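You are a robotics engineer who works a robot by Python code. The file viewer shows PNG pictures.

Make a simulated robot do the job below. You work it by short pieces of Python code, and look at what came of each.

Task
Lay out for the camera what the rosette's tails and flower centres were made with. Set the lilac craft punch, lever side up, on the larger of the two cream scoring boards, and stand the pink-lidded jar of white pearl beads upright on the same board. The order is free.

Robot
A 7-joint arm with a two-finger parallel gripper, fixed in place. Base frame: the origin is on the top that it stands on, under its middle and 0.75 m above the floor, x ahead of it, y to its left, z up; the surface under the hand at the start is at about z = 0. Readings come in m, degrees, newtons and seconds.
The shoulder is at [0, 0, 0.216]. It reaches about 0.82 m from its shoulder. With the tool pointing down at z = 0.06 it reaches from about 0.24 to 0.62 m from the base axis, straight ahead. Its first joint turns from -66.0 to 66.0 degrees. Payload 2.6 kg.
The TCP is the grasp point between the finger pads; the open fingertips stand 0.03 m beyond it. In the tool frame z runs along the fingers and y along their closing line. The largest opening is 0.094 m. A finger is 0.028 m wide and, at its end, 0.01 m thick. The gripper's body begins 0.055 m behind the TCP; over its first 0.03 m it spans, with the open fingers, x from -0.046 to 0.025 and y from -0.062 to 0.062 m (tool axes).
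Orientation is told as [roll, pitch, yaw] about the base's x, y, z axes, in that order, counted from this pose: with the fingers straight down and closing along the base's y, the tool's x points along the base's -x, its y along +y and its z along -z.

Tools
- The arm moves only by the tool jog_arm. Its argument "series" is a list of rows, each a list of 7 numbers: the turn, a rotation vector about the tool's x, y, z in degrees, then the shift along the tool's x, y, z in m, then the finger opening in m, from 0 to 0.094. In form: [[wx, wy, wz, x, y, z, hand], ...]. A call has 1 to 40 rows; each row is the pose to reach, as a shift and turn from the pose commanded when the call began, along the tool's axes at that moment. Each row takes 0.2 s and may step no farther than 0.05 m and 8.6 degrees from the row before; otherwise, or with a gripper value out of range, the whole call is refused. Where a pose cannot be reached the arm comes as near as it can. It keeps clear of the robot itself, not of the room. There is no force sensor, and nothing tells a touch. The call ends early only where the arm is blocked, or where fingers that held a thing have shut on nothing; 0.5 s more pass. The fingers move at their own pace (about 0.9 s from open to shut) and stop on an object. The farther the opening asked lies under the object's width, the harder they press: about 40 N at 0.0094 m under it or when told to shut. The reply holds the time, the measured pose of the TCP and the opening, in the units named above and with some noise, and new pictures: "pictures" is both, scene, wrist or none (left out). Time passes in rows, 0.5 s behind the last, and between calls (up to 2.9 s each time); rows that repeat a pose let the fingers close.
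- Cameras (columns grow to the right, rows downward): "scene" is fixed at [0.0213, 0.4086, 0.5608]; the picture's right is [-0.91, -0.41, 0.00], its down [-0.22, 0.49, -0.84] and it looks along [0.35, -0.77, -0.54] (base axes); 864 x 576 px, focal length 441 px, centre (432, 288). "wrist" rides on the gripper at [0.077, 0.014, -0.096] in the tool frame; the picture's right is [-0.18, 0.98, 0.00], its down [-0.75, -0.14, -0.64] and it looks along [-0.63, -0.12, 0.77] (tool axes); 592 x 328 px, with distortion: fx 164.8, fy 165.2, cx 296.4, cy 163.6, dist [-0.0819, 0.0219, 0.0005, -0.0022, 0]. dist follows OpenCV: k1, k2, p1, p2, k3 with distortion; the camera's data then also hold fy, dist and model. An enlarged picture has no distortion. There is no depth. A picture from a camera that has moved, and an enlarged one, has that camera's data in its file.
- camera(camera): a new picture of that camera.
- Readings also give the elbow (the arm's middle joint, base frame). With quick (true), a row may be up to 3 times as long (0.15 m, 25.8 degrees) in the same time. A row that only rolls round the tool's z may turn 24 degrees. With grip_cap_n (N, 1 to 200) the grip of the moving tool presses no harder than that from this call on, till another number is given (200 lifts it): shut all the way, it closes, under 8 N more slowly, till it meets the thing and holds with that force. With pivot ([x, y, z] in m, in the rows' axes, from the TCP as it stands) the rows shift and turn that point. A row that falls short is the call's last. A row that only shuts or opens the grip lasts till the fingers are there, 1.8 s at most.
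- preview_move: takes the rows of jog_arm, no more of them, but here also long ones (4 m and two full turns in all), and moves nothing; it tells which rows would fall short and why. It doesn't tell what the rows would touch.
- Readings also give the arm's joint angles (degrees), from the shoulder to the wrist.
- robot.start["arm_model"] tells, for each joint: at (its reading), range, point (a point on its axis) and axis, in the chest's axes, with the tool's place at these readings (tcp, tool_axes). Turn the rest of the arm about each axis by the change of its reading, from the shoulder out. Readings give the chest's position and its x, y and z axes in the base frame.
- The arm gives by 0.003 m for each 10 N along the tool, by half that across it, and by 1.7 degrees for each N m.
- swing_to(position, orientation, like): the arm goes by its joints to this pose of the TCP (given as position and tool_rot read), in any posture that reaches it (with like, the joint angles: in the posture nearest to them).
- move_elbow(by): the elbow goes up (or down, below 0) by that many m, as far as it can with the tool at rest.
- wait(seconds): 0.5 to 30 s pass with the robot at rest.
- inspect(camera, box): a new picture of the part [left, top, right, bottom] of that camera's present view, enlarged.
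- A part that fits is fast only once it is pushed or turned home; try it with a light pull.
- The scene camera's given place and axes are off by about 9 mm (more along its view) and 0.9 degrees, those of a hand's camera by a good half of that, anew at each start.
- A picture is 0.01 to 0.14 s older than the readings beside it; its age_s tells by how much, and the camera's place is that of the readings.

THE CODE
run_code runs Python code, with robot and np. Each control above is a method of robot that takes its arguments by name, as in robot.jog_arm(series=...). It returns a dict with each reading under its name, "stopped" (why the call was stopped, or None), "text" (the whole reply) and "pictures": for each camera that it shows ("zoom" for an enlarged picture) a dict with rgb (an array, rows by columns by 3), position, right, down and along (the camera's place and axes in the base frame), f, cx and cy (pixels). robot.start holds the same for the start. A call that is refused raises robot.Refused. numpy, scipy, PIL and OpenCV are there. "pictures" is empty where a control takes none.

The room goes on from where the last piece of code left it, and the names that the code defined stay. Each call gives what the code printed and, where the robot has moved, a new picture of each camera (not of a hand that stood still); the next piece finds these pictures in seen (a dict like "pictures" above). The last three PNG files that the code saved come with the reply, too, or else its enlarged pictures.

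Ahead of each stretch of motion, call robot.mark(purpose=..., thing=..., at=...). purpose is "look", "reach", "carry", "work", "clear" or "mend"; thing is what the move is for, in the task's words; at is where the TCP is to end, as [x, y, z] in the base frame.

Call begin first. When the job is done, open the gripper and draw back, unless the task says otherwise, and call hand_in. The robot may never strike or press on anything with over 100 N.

Request:
begin()

```text
The code runs in /workdir/runs/start0.
t: 0.0
position: [0.4489, -0.0543, 0.2488]
tool_rot: [0.0, 0.0, 0.0]
opening: 0.0938
joint angles: [6.9, 22.6, 0.1, 80.4, -27.4, 91.9, -34.1]
elbow: [0.1462, -0.0177, 0.4926]
chest position: [-0.0001, 0.0008, 0.2158]
chest axes: [[1.0, -0.0004, 0.0], [0.0004, 1.0, 0.0], [0.0, 0.0, 1.0]]
at 0 s; pictures: scene, wrist
```

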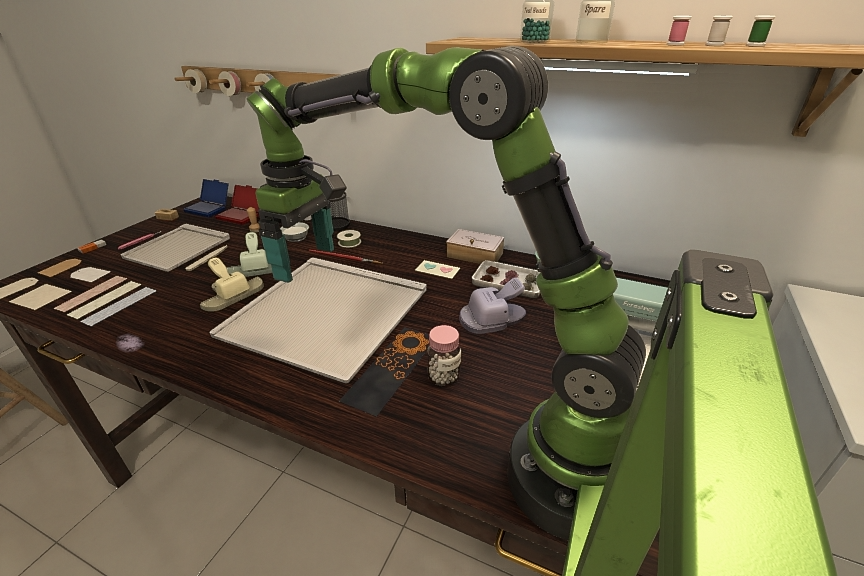

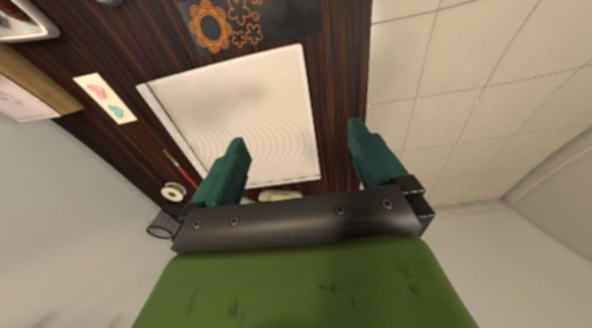

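```python
from PIL import Image
print(robot.start.keys())
for k,v in robot.start.items():
    if k!='pictures': print(k,v)
for c,p in robot.start['pictures'].items():
    print(c,{k:v for k,v in p.items() if k!='rgb'})
z1=robot.inspect(camera='scene',box=[420,260,564,356])
z2=robot.inspect(camera='scene',box=[380,305,524,401])
z3=robot.inspect(camera='scene',box=[190,230,460,410])
print(z1['text']); print({k:v for k,v in z1['pictures']['zoom'].items() if k!='rgb'})
```

```text
dict_keys(['stopped', 'text', 't', 'position', 'tool_rot', 'opening', 'joint angles', 'elbow', 'chest position', 'chest axes', 'pictures', 'arm_model'])
stopped None
text t: 0.0
position: [0.4489, -0.0543, 0.2488]
tool_rot: [0.0, 0.0, 0.0]
opening: 0.0938
joint angles: [6.9, 22.6, 0.1, 80.4, -27.4, 91.9, -34.1]
elbow: [0.1462, -0.0177, 0.4926]
chest position: [-0.0001, 0.0008, 0.2158]
chest axes: [[1.0, -0.0004, 0.0], [0.0004, 1.0, 0.0], [0.0, 0.0, 1.0]]
t 0.0
position [0.4489, -0.0543, 0.2488]
tool_rot [0.0, 0.0, 0.0]
opening 0.0938
joint angles [6.9, 22.6, 0.1, 80.4, -27.4, 91.9, -34.1]
elbow [0.1462, -0.0177, 0.4926]
chest position [-0.0001, 0.0008, 0.2158]
chest axes [[1.0, -0.0004, 0.0], [0.0004, 1.0, 0.0], [0.0, 0.0, 1.0]]
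arm_model {'at': [6.86, 22.6, 0.09, 80.4, -27.39, 91.92, -34.1], 'range': [[-64.0, 64.0], [-84.0, 118.0], [-147.0, 147.0], [2.0, 147.0], [-164.0, 164.0], [-164.0, 164.0], [-172.0, 172.0]], 'point': [[0.0, 0.0, -0.116], [0.0, 0.0, 0.0], [0.0355, -0.0043, 0.0859], [0.1437, -0.0173, 0.2755], [0.2459, -0.0294, 0.2803], [0.4499, -0.0536, 0.2329], [0.4499, -0.0536, 0.1679]], 'axis': [[0.0, 0.0, -1.0], [0.1195, 0.9928, 0.0], [0.3815, -0.0459, 0.9232], [0.118, 0.993, 0.0006], [0.9676, -0.1149, -0.225], [0.4857, 0.7169, -0.5002], [0.0, 0.0, -1.0]], 'slides': [False, False, False, False, False, False, False], 'tcp': [0.4499, -0.0536, 0.0329], 'tool_axes': [[-1.0, 0.0004, 0.0], [0.0004, 1.0, 0.0], [0.0, 0.0, -1.0]]}
scene {'position': array([0.0213, 0.4086, 0.5608]), 'right': array([-0.9121, -0.41  ,  0.    ]), 'down': array([-0.2202,  0.4899, -0.8435]), 'along': array([ 0.3459, -0.7694, -0.5371]), 'f': 440.8, 'cx': 432.0, 'cy': 288.0, 'age_s': 0.028}
wrist {'position': array([ 0.3735, -0.0383,  0.3459]), 'right': array([ 1.848e-01,  9.828e-01, -2.000e-04]), 'down': array([ 0.7539, -0.1416,  0.6416]), 'along': array([ 0.6306, -0.1187, -0.7671]), 'f': 164.8, 'cx': 296.4, 'cy': 163.6, 'fy': 165.2, 'dist': array([-0.0819,  0.0219,  0.0005, -0.0022,  0.    ]), 'model': 'radial', 'age_s': 0.047}
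6.00 times; it has an f, cx and cy of its own
{'position': array([0.0213, 0.4086, 0.5608]), 'right': array([-0.9121, -0.41  ,  0.    ]), 'down': array([-0.2202,  0.4899, -0.8435]), 'along': array([ 0.3459, -0.7694, -0.5371]), 'f': 2644.6, 'cx': 72.0, 'cy': 168.0, 'age_s': 0.028}
at 0 s; pictures: 002_zoom.png, 003_zoom.png, 004_zoom.png
```

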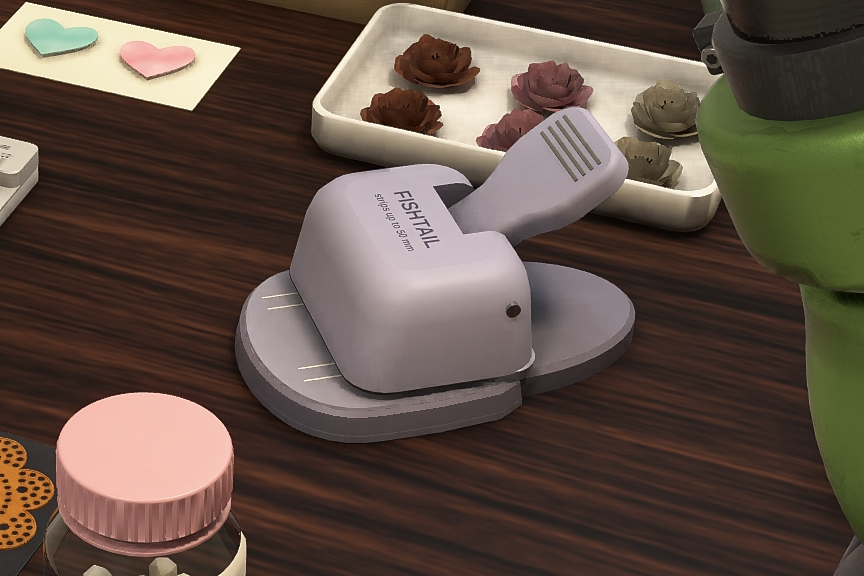

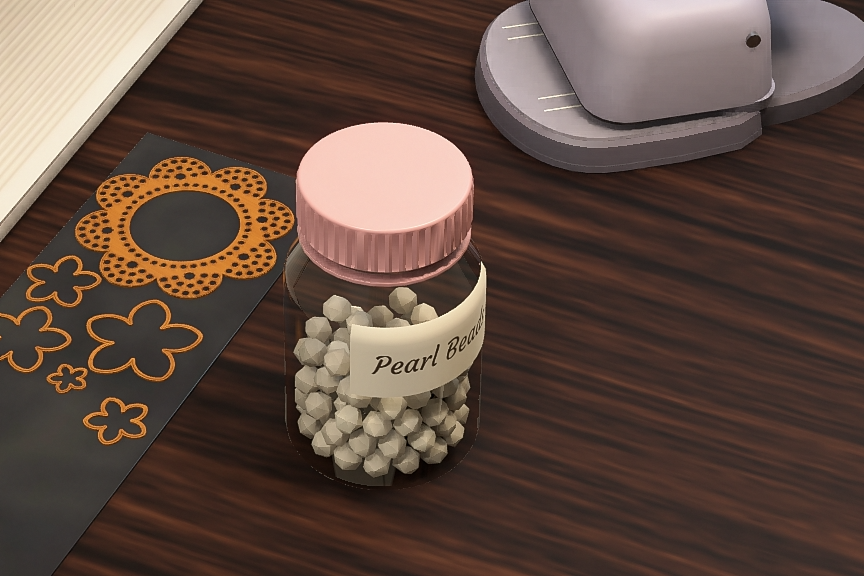

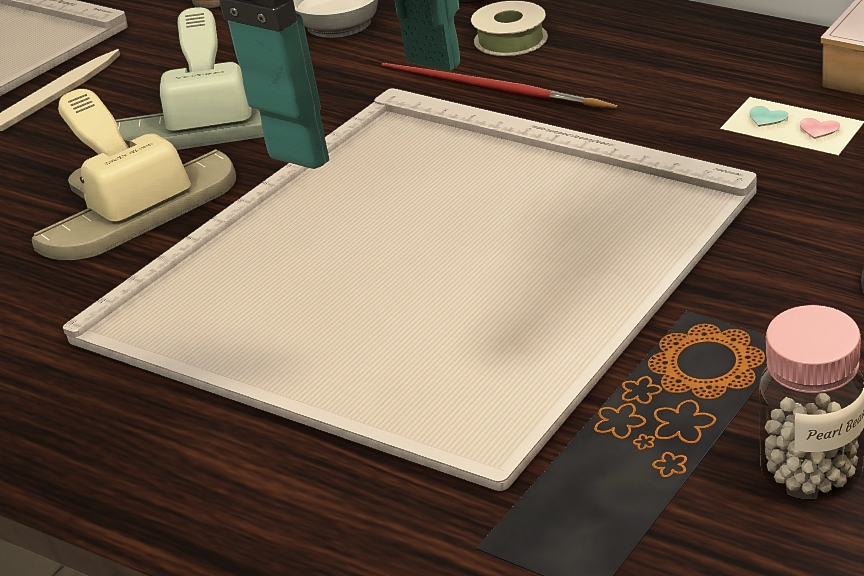

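```python
import cv2
Z1,Z2,Z3=[z['pictures']['zoom'] for z in (z1,z2,z3)]
S0=robot.start['pictures']['scene'];W0=robot.start['pictures']['wrist']
def ray(p,u,v):
    if p.get('dist') is not None:
        K=np.array([[p['f'],0,p['cx']],[0,p.get('fy',p['f']),p['cy']],[0,0,1]])
        x,y=cv2.undistortPointsIter(np.array([[[u,v]]],float),K,np.array(p['dist']),None,None,(3,100,1e-9))[0,0]
    else:
        x=(u-p['cx'])/p['f'];y=(v-p['cy'])/p.get('fy',p['f'])
    d=np.array(p['along'])+x*np.array(p['right'])+y*np.array(p['down'])
    return np.array(p['position']),d/np.linalg.norm(d)
def bp(p,u,v,z=0):
    o,d=ray(p,u,v);return o+d*(z-o[2])/d[2]
def proj(p,X):
    X=np.atleast_2d(X)-p['position']
    c=np.stack([X@p['right'],X@p['down'],X@p['along']],1)
    K=np.array([[p['f'],0,p['cx']],[0,p.get('fy',p['f']),p['cy']],[0,0,1]])
    d=np.array(p['dist']) if p.get('dist') is not None else np.zeros(5)
    return cv2.projectPoints(c,np.zeros(3),np.zeros(3),K,d)[0][:,0]
def tri(*obs):
    A=np.zeros((3,3));b=np.zeros(3);rs=[]
    for p,u,v in obs:
        o,d=ray(p,u,v);M=np.eye(3)-np.outer(d,d);A+=M;b+=M@o;rs.append((o,M))
    X=np.linalg.solve(A,b)
    return X,[float(np.linalg.norm(M@(X-o))) for o,M in rs]
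np.set_printoptions(precision=4,suppress=True)
print('board',[bp(Z3,*q,z) for q,z in [((66,342),0),((505,492),0),((757,195),0),((390,88),.014)]])
print('jar bottom front',bp(Z2,378,490,0))
for h in (.07,.08,.09,.1): print(h,'lid',bp(Z2,385,176,h),np.linalg.norm(bp(Z2,297,178,h)-bp(Z2,473,178,h)))
print('punch base',[bp(Z1,*q,0) for q in [(236,355),(280,420),(345,442),(420,435),(520,407),(590,378),(634,335)]])
z4=robot.inspect(camera='scene',box=[0,160,360,400])
z5=robot.inspect(camera='wrist',box=[60,0,400,215])
z6=robot.inspect(camera='scene',box=[420,200,700,386])
```

```text
board [array([ 0.7146, -0.0442,  0.    ]), array([ 0.389 , -0.0466,  0.    ]), array([ 0.3888, -0.3778,  0.    ]), array([ 0.7177, -0.3813,  0.014 ])]
jar bottom front [ 0.2329 -0.109   0.    ]
0.07 lid [ 0.2547 -0.1633  0.07  ] 0.05214428292973786
0.08 lid [ 0.2499 -0.1517  0.08  ] 0.05108184847721675
0.09 lid [ 0.2452 -0.14    0.09  ] 0.05001941402469559
0.1 lid [ 0.2404 -0.1284  0.1   ] 0.048956979572174424
punch base [array([ 0.2786, -0.3058,  0.    ]), array([ 0.2512, -0.2771,  0.    ]), array([ 0.2269, -0.2748,  0.    ]), array([ 0.2048, -0.2889,  0.    ]), array([ 0.1781, -0.3179,  0.    ]), array([ 0.1603, -0.3441,  0.    ]), array([ 0.1525, -0.3756,  0.    ])]
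at 0 s; pictures: 005_zoom.png, 006_zoom.png, 007_zoom.png
```

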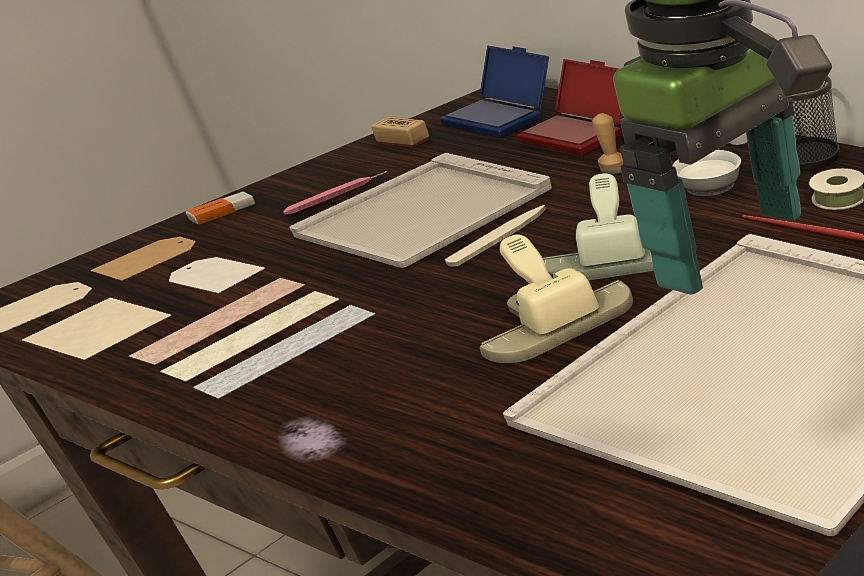

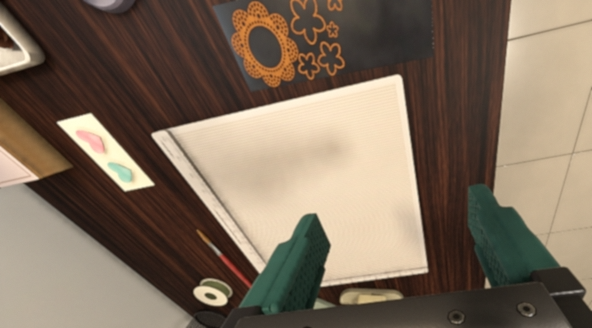

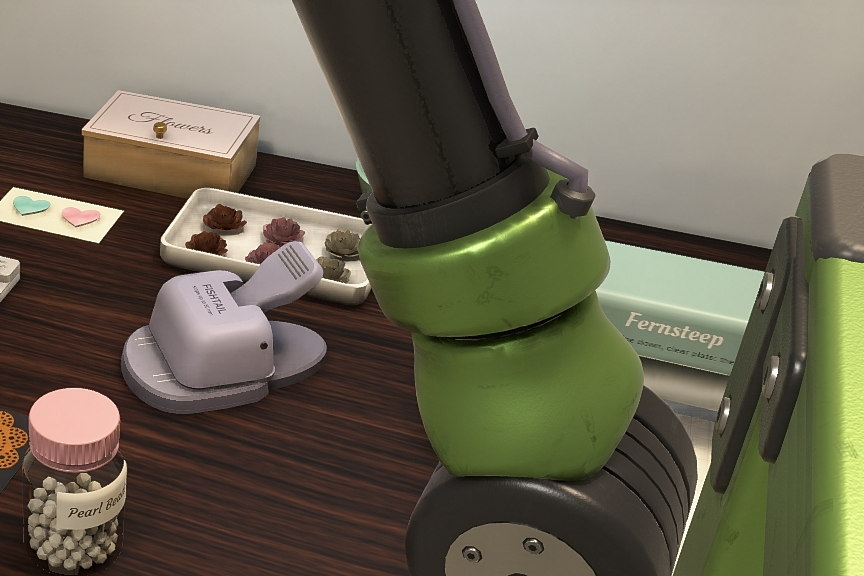

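```python
L=[((262,297),(298,293)),((268,309),(303,305)),((298,368),(335,364)),((304,381),(341,377))]
P=[[bp(Z1,*q,.012) for q in l] for l in L]
for a,b in P: print(a,b,np.degrees(np.arctan2(*(b-a)[1::-1])))
d=P[3][0]-P[0][0];print('across',d,np.linalg.norm(d),np.degrees(np.arctan2(d[1],d[0])))
for h in (.05,.06,.07):
    print(h,'top',[bp(Z1,*q,h) for q in [(415,220),(433,186),(465,233),(400,192),(432,248)]])
for h in (.08,.09,.1,.11): print(h,'lever',bp(Z1,600,130,h))
Z5=z5['pictures']['zoom']
print('wrist board',[bp(Z5,*q,z) for q,z in [((402,75),.008),((151,133),.014),((428,272),.014)]])
print('scene board',[bp(Z3,*q,z) for q,z in [((505,484),.008),((757,176),.014),((63,327),.014)]])
print('die',bp(Z5,263,45,.001),bp(Z2,184,226,.001),tri((Z5,263,45),(Z2,184,226)))
print('hearts',tri((Z5,91,142),(Z1,157,58)),tri((Z5,121,172),(Z1,60,37)))
im=S0['rgb'].copy()
tcp=np.array(robot.start['position'])
Z4=z4['pictures']['zoom']
zz=robot.inspect(camera='scene',box=[220,190,370,290])['pictures']['zoom']
im=zz['rgb'].copy()
for sy in (-1,1):
    pts=[tcp+[sx*.014,sy*(.047+t),-.03] for sx,t in [(-1,0),(1,0),(1,.01),(-1,.01)]]
    cv2.polylines(im,[proj(zz,pts).round().astype(np.int32)],True,(255,0,0),1)
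Image.fromarray(im).save('a.png')
ZG0=zz
zb=robot.inspect(camera='scene',box=[460,380,700,540])['pictures']['zoom']
im=zb['rgb'].copy()
th=np.linspace(0,2*np.pi,60)
for r,z in [(.09,0),(.07,.05)]:
    cv2.polylines(im,[proj(zb,np.c_[r*np.cos(th),r*np.sin(th),th*0+z]).round().astype(np.int32)],True,(255,0,0),1)
Image.fromarray(im).save('b.png')
```

```text
[ 0.2772 -0.3269  0.012 ] [ 0.2663 -0.3345  0.012 ] -145.04047787731272
[ 0.2726 -0.3208  0.012 ] [ 0.2621 -0.3283  0.012 ] -144.81824303460346
[ 0.2508 -0.2923  0.012 ] [ 0.2399 -0.2997  0.012 ] -145.72391444040267
[ 0.2464 -0.2861  0.012 ] [ 0.2356 -0.2935  0.012 ] -145.7939855972155
across [-0.0308  0.0408  0.    ] 0.05111088097223789 127.07790957713397
0.05 top [array([ 0.2273, -0.3414,  0.05  ]), array([ 0.2282, -0.3649,  0.05  ]), array([ 0.209 , -0.3407,  0.05  ]), array([ 0.2377, -0.3564,  0.05  ]), array([ 0.2166, -0.3272,  0.05  ])]
0.06 top [array([ 0.2232, -0.3267,  0.06  ]), array([ 0.2242, -0.3498,  0.06  ]), array([ 0.2053, -0.326 ,  0.06  ]), array([ 0.2335, -0.3414,  0.06  ]), array([ 0.2127, -0.3128,  0.06  ])]
0.07 top [array([ 0.2192, -0.312 ,  0.07  ]), array([ 0.2201, -0.3346,  0.07  ]), array([ 0.2016, -0.3114,  0.07  ]), array([ 0.2292, -0.3264,  0.07  ]), array([ 0.2089, -0.2983,  0.07  ])]
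0.08 lever [ 0.1742 -0.3775  0.08  ]
0.09 lever [ 0.171  -0.3611  0.09  ]
0.1 lever [ 0.1678 -0.3448  0.1   ]
0.11 lever [ 0.1647 -0.3284  0.11  ]
wrist board [array([ 0.392, -0.032,  0.008]), array([ 0.3909, -0.3636,  0.014 ]), array([ 0.7134, -0.032 ,  0.014 ])]
scene board [array([ 0.3871, -0.0452,  0.008 ]), array([ 0.3904, -0.3814,  0.014 ]), array([ 0.7108, -0.043 ,  0.014 ])]
die [ 0.3377 -0.179   0.001 ] [ 0.3377 -0.1923  0.001 ] (array([ 0.3354, -0.1794,  0.0088]), [0.004393715363266514, 0.004393715363266557])
hearts (array([ 0.3842, -0.4774,  0.0004]), [0.005912703026787721, 0.005912703026787766]) (array([ 0.4275, -0.4733,  0.0024]), [0.006269555870698427, 0.006269555870698421])
at 0 s; pictures: a.png, b.png
```

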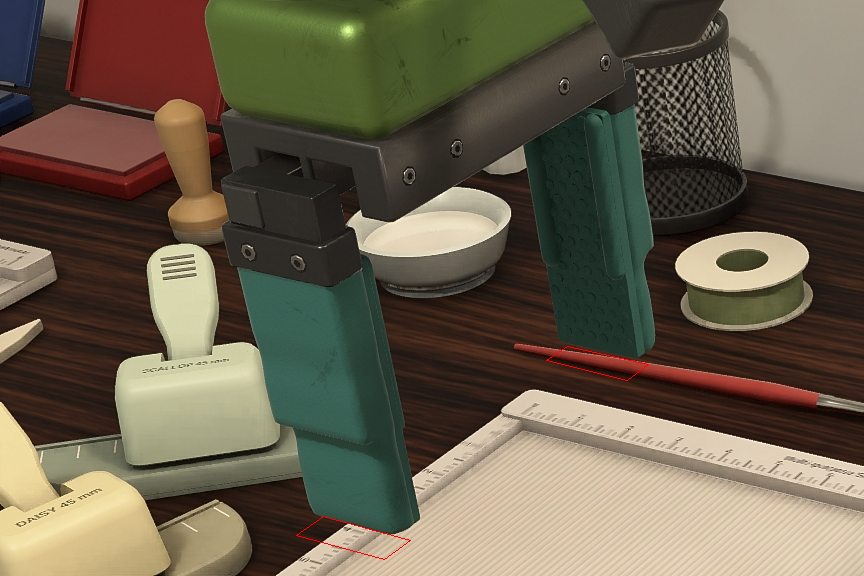

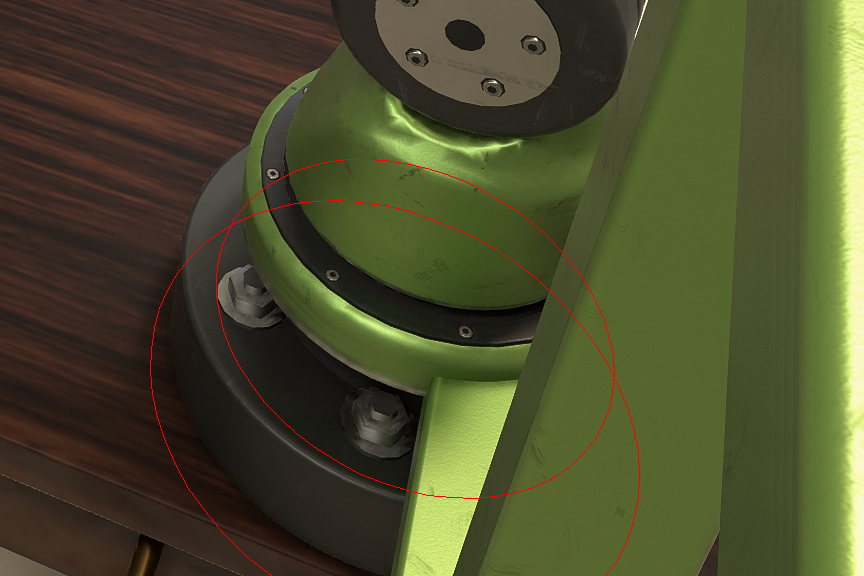

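```python
r=robot.camera(camera='wrist');print(r.keys(),r['text'],r['pictures']['wrist']['position'])
def zoom(cam,box): return robot.inspect(camera=cam,box=[int(b) for b in box])['pictures']['zoom']
WA=zoom('wrist',[60,50,210,133]);WB=zoom('wrist',[180,0,330,83]);WC=zoom('wrist',[215,105,385,199])
SA=zoom('scene',[370,240,514,336]);SB=zoom('scene',[310,322,454,418])
def up(p,s=2): return cv2.resize(p['rgb'],None,fx=s,fy=s,interpolation=cv2.INTER_CUBIC)
Image.fromarray(np.vstack([WA['rgb'],WB['rgb'],WC['rgb']])).save('a.png')
Image.fromarray(SA['rgb']).save('b.png');Image.fromarray(SB['rgb']).save('c.png')
for w in (WA,WB,WC): print({k:v for k,v in w.items() if k!='rgb'},w['rgb'].shape)
```

```text
dict_keys(['stopped', 'text', 'taken', 'pictures']) taken [ 0.3735 -0.0383  0.3459]
{'position': array([ 0.3735, -0.0383,  0.3459]), 'right': array([ 0.1848,  0.9828, -0.0002]), 'down': array([ 0.7539, -0.1416,  0.6416]), 'along': array([ 0.6306, -0.1187, -0.7671]), 'f': 594.0, 'cx': 908.7, 'cy': 440.7, 'age_s': 0.047} (328, 592, 3)
{'position': array([ 0.3735, -0.0383,  0.3459]), 'right': array([ 0.1848,  0.9828, -0.0002]), 'down': array([ 0.7539, -0.1416,  0.6416]), 'along': array([ 0.6306, -0.1187, -0.7671]), 'f': 575.1, 'cx': 450.3, 'cy': 615.3, 'age_s': 0.047} (328, 592, 3)
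{'position': array([ 0.3735, -0.0383,  0.3459]), 'right': array([ 0.1848,  0.9828, -0.0002]), 'down': array([ 0.7539, -0.1416,  0.6416]), 'along': array([ 0.6306, -0.1187, -0.7671]), 'f': 555.7, 'cx': 281.5, 'cy': 204.9, 'age_s': 0.047} (328, 592, 3)
at 0 s; pictures: a.png, b.png, c.png
```

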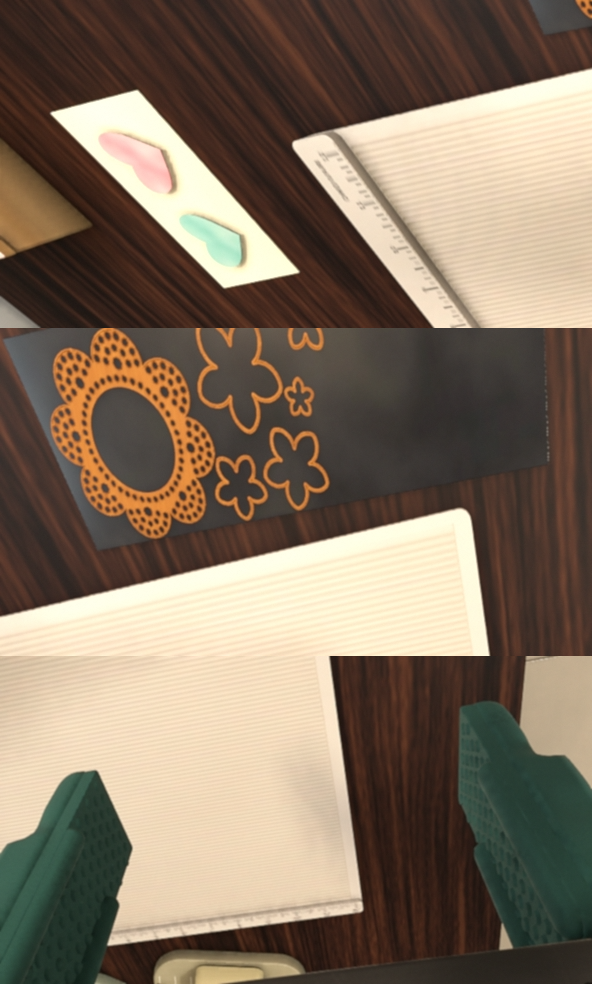

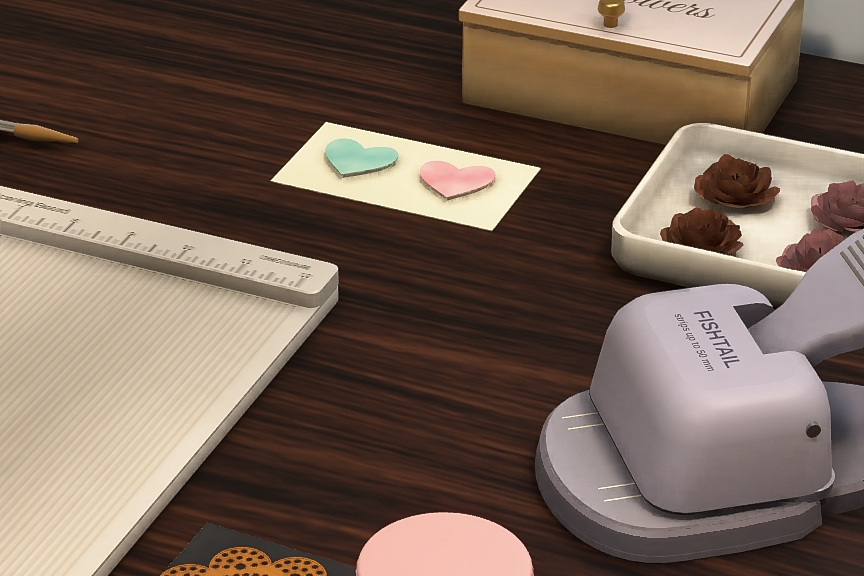

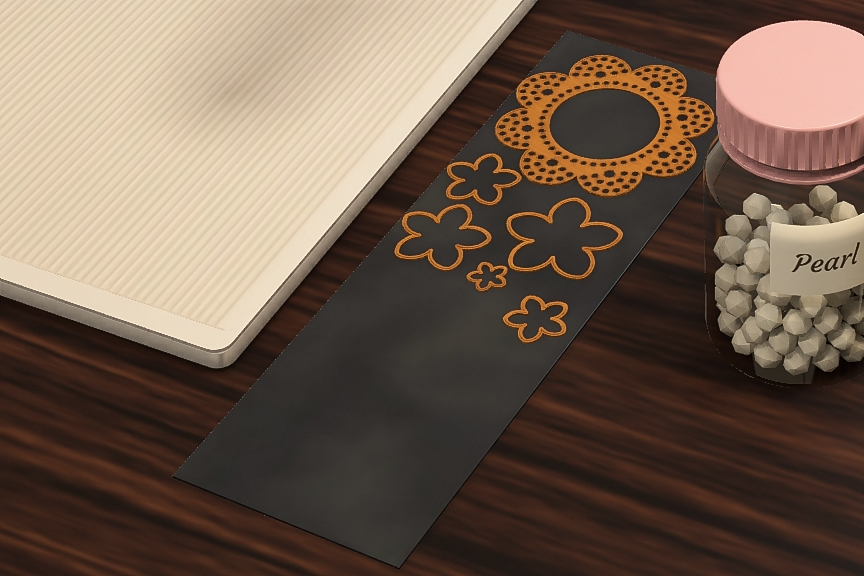

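```python
from scipy.optimize import least_squares
from scipy.spatial.transform import Rotation as Rot
def corr(p,e):
    R=np.stack([p['right'],p['down'],p['along']],1)
    R2=R@Rot.from_rotvec(e[3:]).as_matrix()
    q=dict(p);q['position']=p['position']+R@e[:3];q['right'],q['down'],q['along']=R2.T
    return q
def isS(p): return np.linalg.norm(p['position']-S0['position'])<1e-3
flat=[ # z, obs
(.0005,[(SA,326,122),(WA,225,288)]),(.0005,[(SA,271,180.5),(WA,300,272)]),(.0005,[(SA,493,230.5),(WA,138,90)]),(.0005,[(SA,541,168),(WA,50,113)]),
(.001,[(SB,567,30),(WB,100,550-328)]),(.001,[(SB,172,476),(WB,549,464-328)]),(.0015,[(SB,604,124),(WB,133,441-328)]),(.0015,[(SB,487,276),(WB,299,397-328)]),
(.014,[(Z3,61,329),(WC,364,912-656)]),(.014,[(SA,342,264),(WA,290,142)])]
T0=np.array([.4498,-.0534,.249])
known=[(T0+[-.0125,-.047,-.03],[(ZG0,638,357),(WC,97,771-656)]),(T0+[.0125,-.047,-.03],[(ZG0,560,340),(WC,132,850-656)]),
(T0+[-.0125,.047,-.03],[(ZG0,419,521),(WC,460,708-656)]),(T0+[.0125,.047,-.03],[(WC,459,798-656)])]
def C(p,x=None):
    x=E if x is None else x
    return corr(p,x[:6] if isS(p) else x[6:12])
def calib():
    def res(x):
        r=[x[:3]/[.005,.005,.008],x[3:6]/np.radians(.55),x[6:9]/.003,x[9:12]/np.radians(.35)]
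        for i,(z,obs) in enumerate(flat):
            X=np.r_[x[12+2*i:14+2*i],z]
            for p,u,v in obs:
                r.append((proj(C(p,x),X)[0]-[u,v])/p['f']/(.001 if isS(p) else .004))
        for X,obs in known:
            for p,u,v in obs:
                r.append((proj(C(p,x),X)[0]-[u,v])/p['f']*np.linalg.norm(X-p['position'])/.002)
        return np.concatenate(r)
    x0=np.r_[np.zeros(12),np.concatenate([bp(*o[0],z)[:2] for z,o in flat])]
    s=least_squares(res,x0,x_scale=.01);print(s.cost,s.x[:12],np.abs(s.fun).max());return s.x[:12]
E=calib()
print('board',[bp(C(Z3),*q,z) for q,z in [((66,342),0),((505,492),0),((757,195),0),((390,88),.014)]])
def circ(c,r,z):
    th=np.linspace(0,2*np.pi,80);return np.c_[c[0]+r*np.cos(th),c[1]+r*np.sin(th),th*0+z]
def draw(im,p,pts,col=(255,0,0),closed=True): cv2.polylines(im,[(proj(p,pts)*16).round().astype(np.int32)],closed,col,1,cv2.LINE_AA,4)
ims=[]
for h in (.085,.092,.1):
    c=bp(C(Z2),385,176,h);rl=np.linalg.norm(bp(C(Z2),297,178,h)-bp(C(Z2),473,178,h))/2
    print(h,c,rl)
    im=Z2['rgb'].copy()
    for r,z in [(rl,h),(rl,h-.016),(rl*1.17,.006),(rl*1.17,h-.032),(rl,0)]: draw(im,C(Z2),circ(c,r,z),(0,255,0))
    ims.append(im[90:530,250:520])
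Image.fromarray(np.hstack(ims)).resize((1215,660)).save('a.png')
# board thickness
a=bp(C(SB),218,369,0)
for z in (.006,.008,.01): print(z,proj(C(SB),a+[0,0,z]))
P=[[bp(C(Z1),*q,.012) for q in l] for l in L]
for a,b in P: print(a,b,np.degrees(np.arctan2(*(b-a)[1::-1])))
d=P[3][0]-P[0][0];print('across',d,np.linalg.norm(d),np.degrees(np.arctan2(d[1],d[0])))
```

```text
3.192159329092076 [-0.0003  0.0028 -0.0004 -0.0063 -0.0063  0.007  -0.0004 -0.0011 -0.0009
  0.0015 -0.0011 -0.0001] 0.7502951341335791
board [array([ 0.7153, -0.0341,  0.    ]), array([ 0.3898, -0.0354,  0.    ]), array([ 0.3881, -0.3599,  0.    ]), array([ 0.7148, -0.3653,  0.014 ])]
0.085 [ 0.2479 -0.1322  0.085 ] 0.02495208139413684
0.092 [ 0.2446 -0.1242  0.092 ] 0.0245833659141113
0.1 [ 0.2407 -0.1151  0.1   ] 0.024161976794082052
0.006 [[215.5545 353.9135]]
0.008 [[214.7622 348.9221]]
0.01 [[213.9676 343.9167]]
[ 0.2776 -0.3095  0.012 ] [ 0.2668 -0.3168  0.012 ] -145.7469637255796
[ 0.2731 -0.3035  0.012 ] [ 0.2627 -0.3107  0.012 ] -145.5171658268818
[ 0.2516 -0.2756  0.012 ] [ 0.2408 -0.2827  0.012 ] -146.38280219602734
[ 0.2472 -0.2696  0.012 ] [ 0.2365 -0.2767  0.012 ] -146.44472201970314
across [-0.0304  0.0399  0.    ] 0.05016239857323788 127.26929883290926
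at 0 s; pictures: a.png
```

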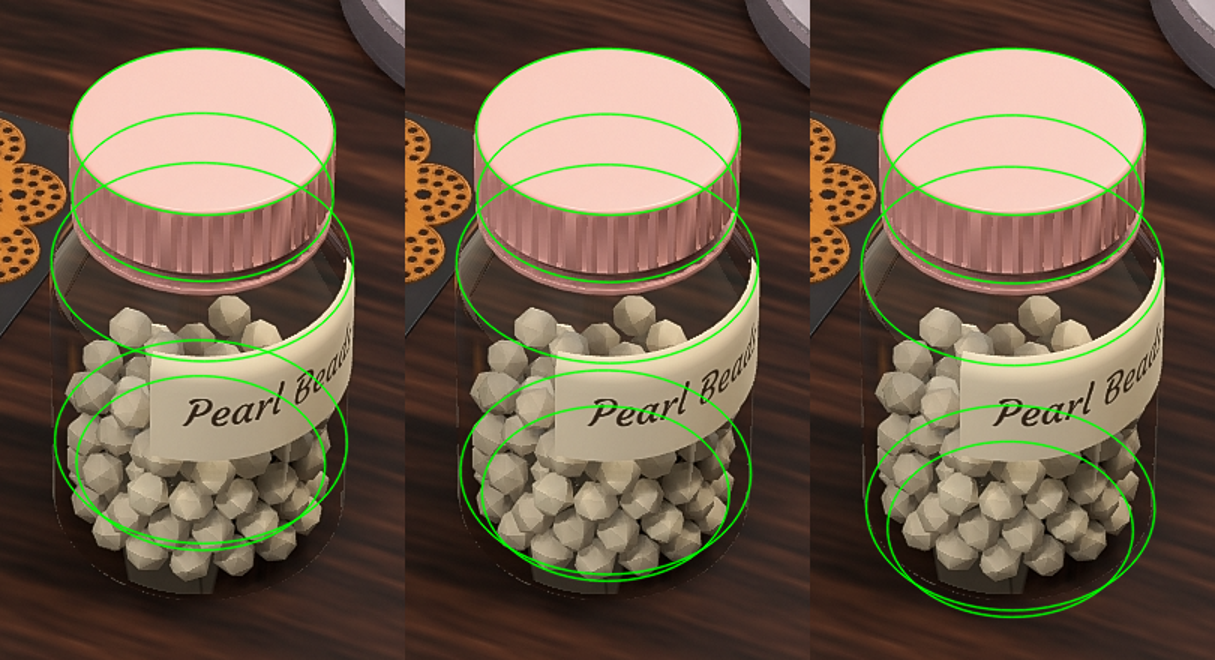

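```python
ang=np.radians(-144.5);ax=np.array([np.cos(ang),np.sin(ang),0]);ac=np.array([ax[1],-ax[0],0]);O=(P[0][0]+P[3][0])/2;O[2]=0
def loc(X): return np.array([(X-O)@ax,(X-O)@ac,X[2]])
for q in [(385,393),(450,385),(520,372),(340,372),(295,282)]: print(q,loc(bp(C(Z1),*q,.014)))
def onplane(p,u,v,off=0):
    o,d=ray(p,u,v);return o+d*((O+off*ac-o)@ac)/(d@ac)
for n,q in [('text',(416,220)),('lever tip',(610,128)),('lever grooves',(571,148)),('tail',(632,305))]: print(n,loc(onplane(C(Z1),*q)))
print('pin',loc(onplane(C(Z1),513,310,.036)))
# motion helpers
R0=np.diag([-1.,1,-1])
def Ryaw(y): return Rot.from_euler('z',y,degrees=True).as_matrix()@R0
cmd={'p':T0.copy(),'yaw':0.,'g':.094}
def rows_from(poses,c=None):
    c=c or cmd;Rc=Ryaw(c['yaw']);out=[]
    for q in poses:
        w=Rot.from_matrix(Rc.T@Ryaw(q[3])).as_rotvec(degrees=True)
        out.append([*map(float,w),*map(float,Rc.T@(np.array(q[:3])-c['p'])),float(np.clip(q[4],0,.094))])
    return out
def plan(wps,v=.16,blend=.04,c=None):
    c=c or cmd
    W=np.array([[*c['p'],c['yaw'],c['g']]]+[list(w) for w in wps],float)
    pts=[W[0]]
    for i in range(1,len(W)-1):
        la=np.linalg.norm((W[i]-W[i-1])[:3]);lb=np.linalg.norm((W[i+1]-W[i])[:3])
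        a=W[i]+(W[i-1]-W[i])*min(blend/la,.5);b=W[i]+(W[i+1]-W[i])*min(blend/lb,.5)
        for t in np.linspace(0,1,20): pts.append((1-t)**2*a+2*t*(1-t)*W[i]+t*t*b)
    pts.append(W[-1]);pts=np.array(pts)
    D=np.diff(pts,axis=0);s=np.r_[0,np.cumsum(np.maximum(np.linalg.norm(D[:,:3],axis=1),np.abs(D[:,3])*.05/8.6)+1e-9)]
    n=max(3,int(np.ceil(s[-1]/v/.2))+2)
    t=(np.arange(n)+.5)
    vel=np.minimum(1,np.minimum(t/2,(n-t)/2.5));ss=np.cumsum(vel)/vel.sum()*s[-1]
    return np.stack([np.interp(ss,s,pts[:,k]) for k in range(5)],1)
def go(poses,**kw):
    r=robot.jog_arm(series=rows_from(poses),**kw)
    q=poses[-1];cmd.update(p=np.array(q[:3],float),yaw=float(q[3]),g=float(q[4]))
    print(r['stopped'],r['text'],'\ncmd',cmd);return r
J=np.array([.2427,-.1197])
seq=[[*J,.16,0,.094],[*J,.055,0,.094],[*J,.11,0,.094],[.49,-.11,.11,0,.094],[.49,-.11,.062,0,.094],[.49,-.11,.17,0,.094],[.23,-.312,.17,35.5,.094],[.23,-.312,.048,35.5,.094],[.23,-.312,.11,35.5,.094],[.52,-.24,.11,35.5,.094],[.52,-.24,.055,35.5,.094],[.52,-.24,.2,35.5,.094]]
print(robot.preview_move(series=rows_from(seq))['text'])
```

```text
(385, 393) [0.0248 0.0395 0.014 ]
(450, 385) [0.0474 0.0398 0.014 ]
(520, 372) [0.0728 0.0378 0.014 ]
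(340, 372) [0.0133 0.0253 0.014 ]
(295, 282) [ 0.0122 -0.0288  0.014 ]
text [ 0.0454 -0.      0.0549]
lever tip [ 0.1119 -0.      0.0831]
lever grooves [ 0.0987 -0.      0.0769]
tail [ 0.1283 -0.      0.0069]
pin [0.0688 0.036  0.0392]
every row is in reach
at 0 s; pictures: scene, wrist
```

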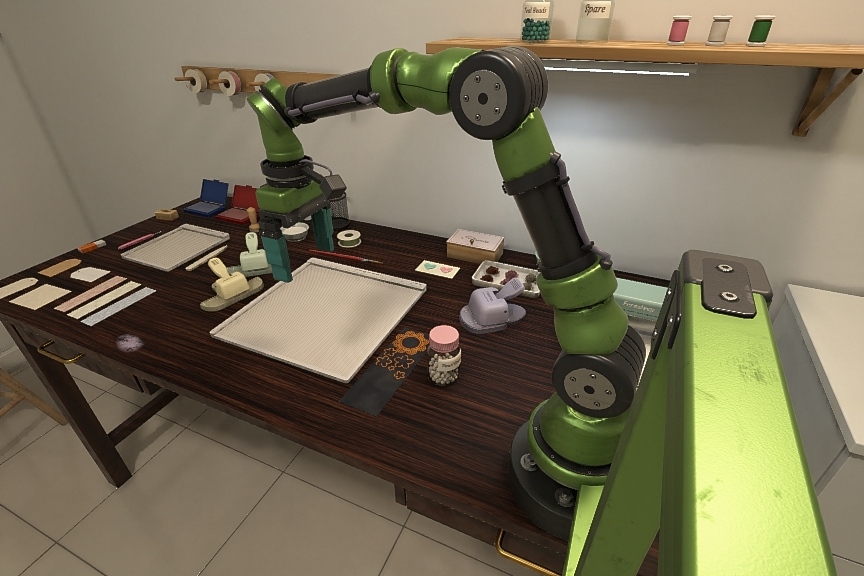

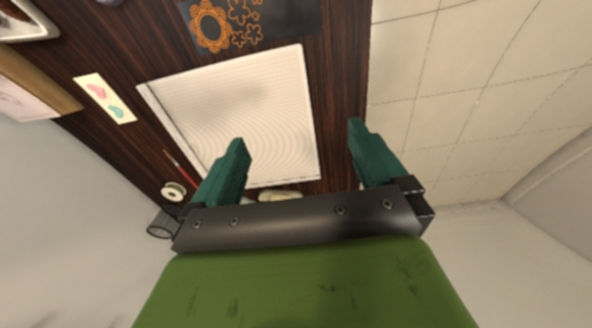

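```python
robot.mark(purpose='reach',thing='pink-lidded jar of white pearl beads',at=[float(J[0]),float(J[1]),.055])
ps=plan([[*J,.185,0,.094],[*J,.14,0,.094]],v=.17,blend=.06)
print(ps)
r=go(ps,pictures='both')
W1=r['pictures']['wrist']
W1a=zoom('wrist',[190,60,410,182]);W1b=zoom('wrist',[10,30,230,152]);S1=zoom('scene',[350,270,545,400])
im=W1a['rgb'].copy()
for rr,z in [(.0244,.096),(.0285,.006),(.0285,.064)]: draw(im,C(W1a),circ(J,rr,z),(0,255,0))
Image.fromarray(im).resize((1184,656),Image.BICUBIC).save('a.png');Image.fromarray(up(W1b)).save('b.png');Image.fromarray(S1['rgb']).save('c.png')
```

```text
[[ 0.4421 -0.0559  0.2466  0.      0.094 ]
 [ 0.419  -0.0633  0.2395  0.      0.094 ]
 [ 0.3882 -0.0731  0.23    0.      0.094 ]
 [ 0.3574 -0.083   0.2205  0.      0.094 ]
 [ 0.3267 -0.0928  0.2109  0.      0.094 ]
 [ 0.2959 -0.1027  0.2014  0.      0.094 ]
 [ 0.2659 -0.1123  0.1894  0.      0.094 ]
 [ 0.2433 -0.1195  0.1669  0.      0.094 ]
 [ 0.2427 -0.1197  0.1467  0.      0.094 ]
 [ 0.2427 -0.1197  0.14    0.      0.094 ]]
None t: 2.4
position: [0.2431, -0.1197, 0.1384]
tool_rot: [0.0, 0.0, -0.1]
opening: 0.0938
joint angles: [17.7, -1.1, -8.3, 133.1, -15.1, 56.0, -40.7]
elbow: [0.0197, -0.0091, 0.5275]
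joints allow a turn about the tool's z of: [210.0, -130.0]
chest position: [-0.0001, 0.0008, 0.2158]
chest axes: [[1.0, 0.0, 0.0], [0.0, 1.0, 0.0], [0.0, 0.0, 1.0]] 
cmd {'p': array([ 0.2427, -0.1197,  0.14  ]), 'yaw': 0.0, 'g': 0.094}
at 2 s; pictures: scene, wrist, a.png, b.png, c.png
```

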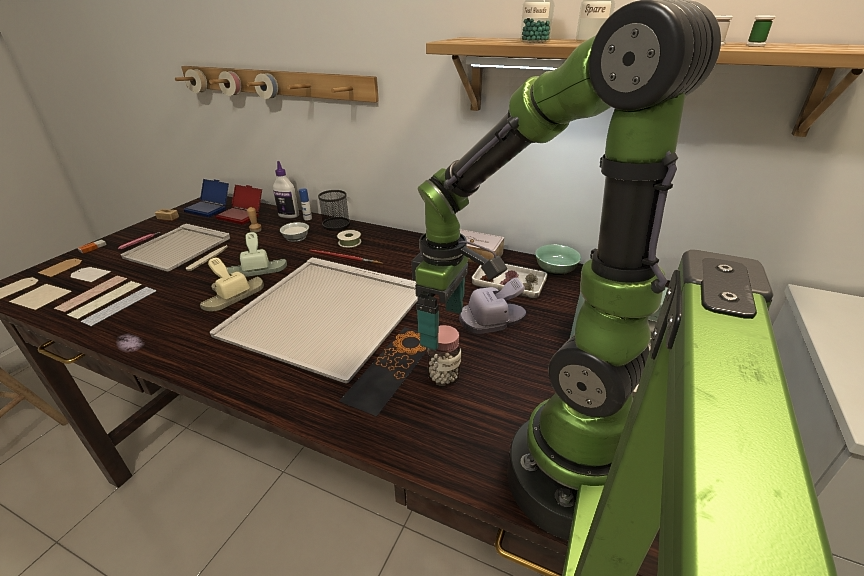

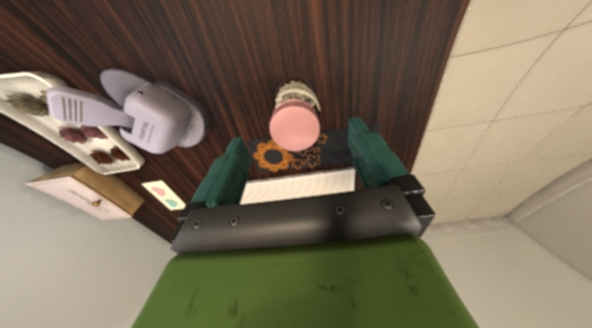

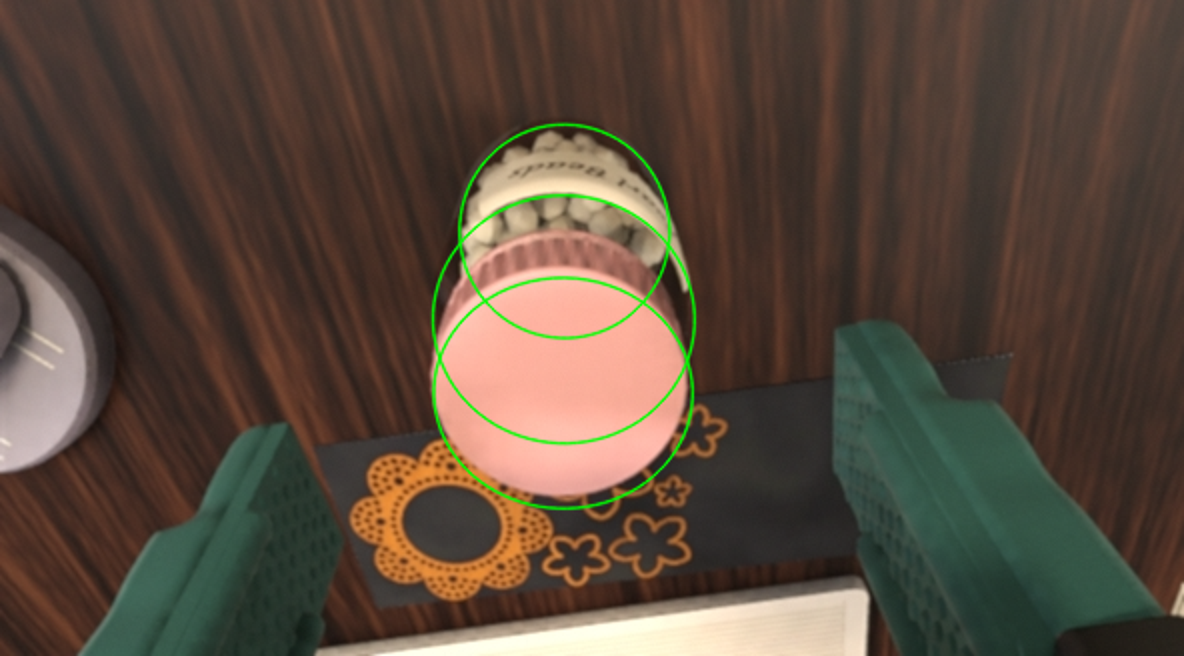

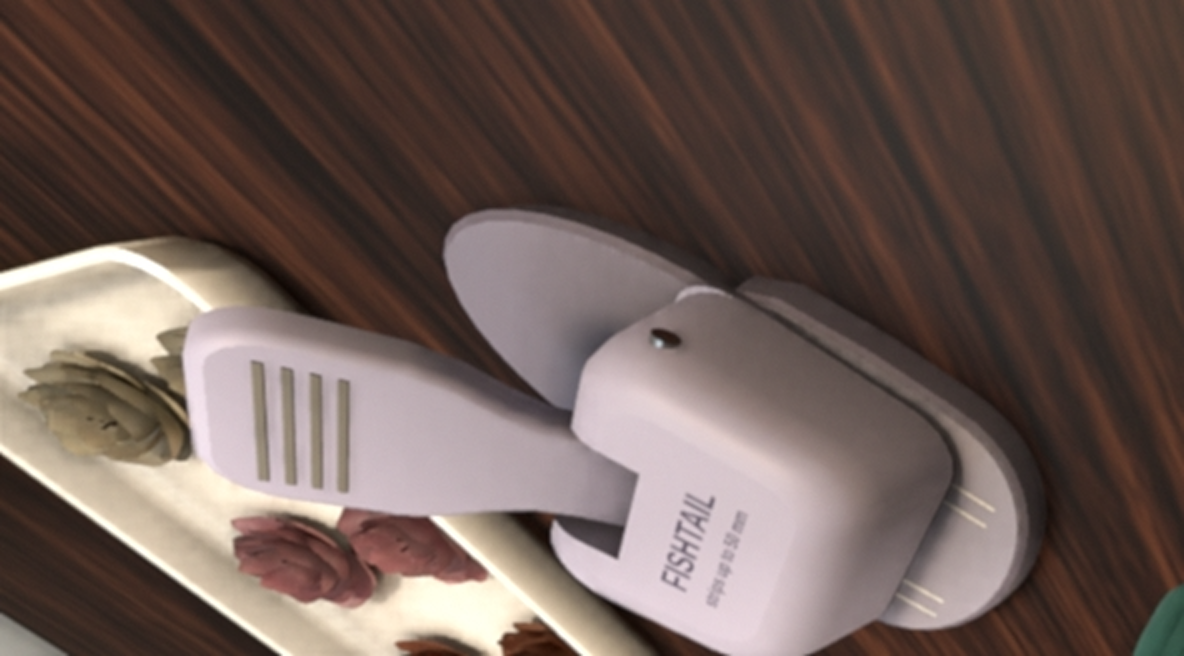

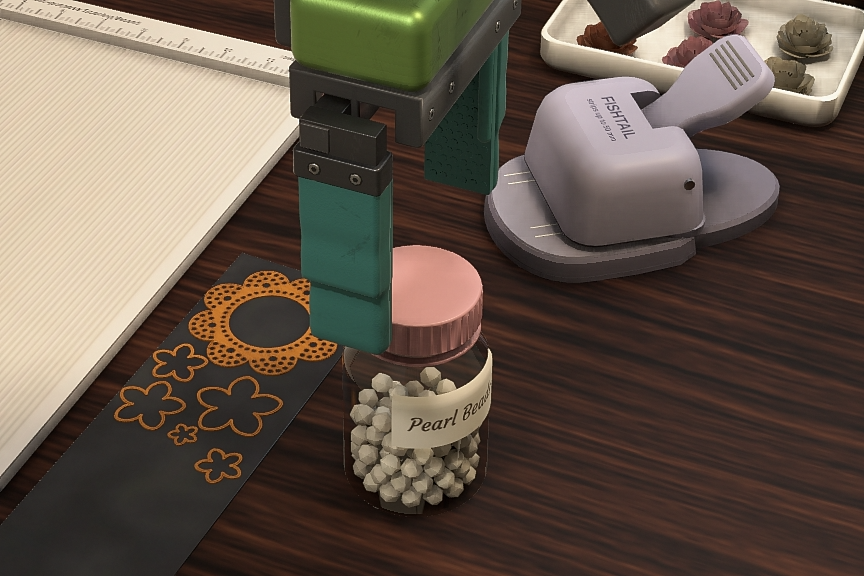

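```python
flat[4][1].append((W1a,379/2,609/2));flat[6][1].append((W1a,451/2,524/2));flat[7][1].append((W1a,671/2,492/2))
flat.append((.001,[(SB,401,568),(W1a,1013/2,353/2)]))
T1=np.array([.2429,-.1197,.1393])
known+= [(T1+[-.0125,-.047,-.03],[(S1,489,195)]),(T1+[.0125,-.047,-.03],[(S1,425,180)])]
print(W1a['position'],W1['position'],seen['wrist']['position'])
E=calib()
print('lid',tri((C(Z2),385,176),(C(W1a),560/2,381/2)))
for n,a,b in [('pin',(513,310),(664,338)),('g3',(304,381),(993,511)),('g2',(298,368),(986,527)),('g1',(268,309),(943,602)),('g0',(262,297),(936,616)),('groove',(571,148),(302,428)),('notchN',(465,233),(639,473)),('notchF',(433,186),(618,559)),('text',(416,220),(688,542))]:
    X,e=tri((C(Z1),*a),(C(W1b),b[0]/2,b[1]/2));print(n,X,loc(X),e[0])
```

```text
[ 0.167  -0.104   0.2362] [ 0.167  -0.104   0.2362] [ 0.167  -0.104   0.2362]
5.3169057061389555 [ 0.0001  0.0034 -0.0053 -0.0051 -0.0045  0.0064 -0.0002 -0.0003 -0.0033
  0.0034 -0.002   0.    ] 1.101218058640162
lid (array([ 0.2393, -0.1192,  0.0961]), [0.0012065926428484826, 0.0012065926428485039])
pin [ 0.1816 -0.295   0.0439] [0.069  0.0425 0.0439] 0.00014219524276213748
g3 [ 0.2441 -0.2685  0.0137] [0.0027 0.0277 0.0137] 9.334248933381243e-05
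g2 [ 0.2477 -0.272   0.0158] [0.0018 0.0229 0.0158] 7.55950377446945e-05
g1 [ 0.2695 -0.3015  0.0145] [ 0.0012 -0.0138  0.0145] 0.0002355260196816804
g0 [ 0.2735 -0.3061  0.0155] [ 0.0007 -0.0199  0.0155] 0.00031673804207215105
groove [ 0.1799 -0.3496  0.0758] [ 0.1021 -0.001   0.0758] 0.0005693640428460765
notchN [ 0.2036 -0.3077  0.0609] [0.0585 0.0193 0.0609] 0.00041440123734332555
notchF [ 0.2209 -0.3275  0.0635] [ 0.0559 -0.0067  0.0635] 2.6687489589899665e-05
text [ 0.2225 -0.3158  0.0562] [0.0477 0.0018 0.0562] 0.00010863702544315448
at 2 s; pictures: none, as the robot has not moved
```

```python
J=np.array([.2400,-.1195])
robot.mark(purpose='reach',thing='pink-lidded jar of white pearl beads',at=[float(J[0]),float(J[1]),.056])
ps=plan([[*J,.11,0,.088],[*J,.056,0,.076]],v=.11,blend=.02)
ps=np.vstack([ps,[*J,.056,0,0.]])
r=go(ps,pictures='both',grip_cap_n=25)
S2=zoom('scene',[350,270,545,400]);W2a=zoom('wrist',[160,70,440,225])
```

```text
None t: 5.3
position: [0.24, -0.119, 0.0556]
tool_rot: [0.2, 0.3, 0.0]
opening: 0.0574
joint angles: [18.8, 12.4, -8.1, 138.5, -5.3, 34.2, -38.6]
elbow: [0.088, -0.0332, 0.5121]
joints allow a turn about the tool's z of: [340.0, -150.0]
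chest position: [-0.0001, 0.0008, 0.2158]
chest axes: [[1.0, 0.0, 0.0], [0.0, 1.0, 0.0], [0.0, 0.0, 1.0]] 
cmd {'p': array([ 0.24  , -0.1195,  0.056 ]), 'yaw': 0.0, 'g': 0.0}
at 5 s; pictures: scene, wrist, 024_zoom.png, 025_zoom.png
```

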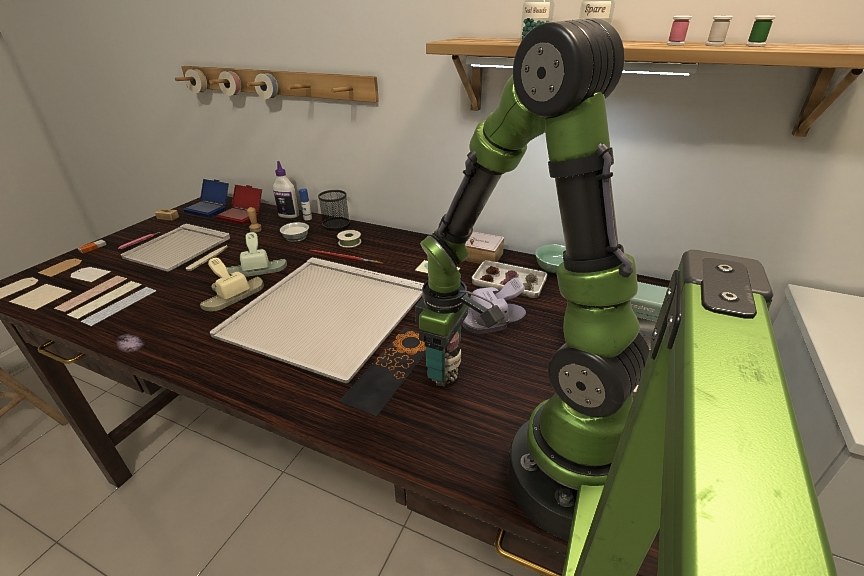

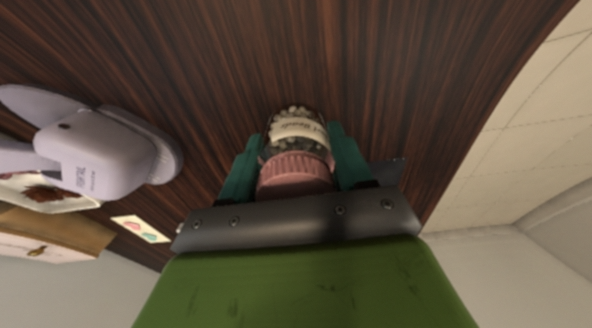

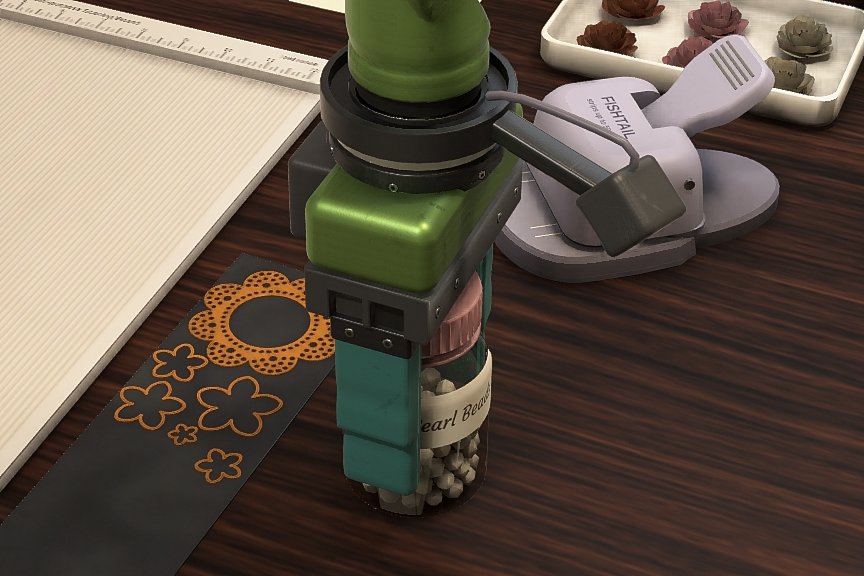

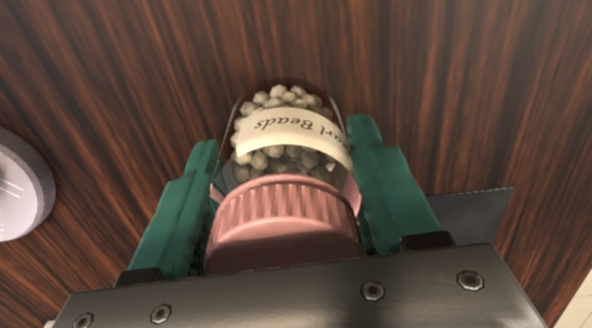

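```python
JT=np.array([.49,-.11])
robot.mark(purpose='carry',thing='pink-lidded jar of white pearl beads',at=[.49,-.11,.063])
ps=plan([[*J,.115,0,0],[*JT,.115,0,0],[*JT,.066,0,0]],v=.15,blend=.045)
ps=np.vstack([ps,[*JT,.0628,0,0.]])
r=go(ps,pictures='both')
S3=zoom('scene',[220,250,385,360]);W3a=zoom('wrist',[160,70,440,225])
```

```text
stopped in row 7: the held thing left the tool; the commanded pose is now the measured one t: 7.3
position: [0.361, -0.1148, 0.1146]
tool_rot: [-0.1, -0.1, -0.1]
opening: 0.0401
joint angles: [12.8, 19.3, -5.5, 112.4, -12.8, 56.4, -34.5]
elbow: [0.1263, -0.0284, 0.4997]
joints allow a turn about the tool's z of: [320.0, -160.0]
chest position: [-0.0001, 0.0008, 0.2158]
chest axes: [[1.0, 0.0, 0.0], [0.0, 1.0, 0.0], [0.0, 0.0, 1.0]]
stopped in row 7: the held thing left the tool; the commanded pose is now the measured one 
cmd {'p': array([ 0.49  , -0.11  ,  0.0628]), 'yaw': 0.0, 'g': 0.0}
at 7 s; pictures: scene, wrist, 028_zoom.png, 029_zoom.png
```

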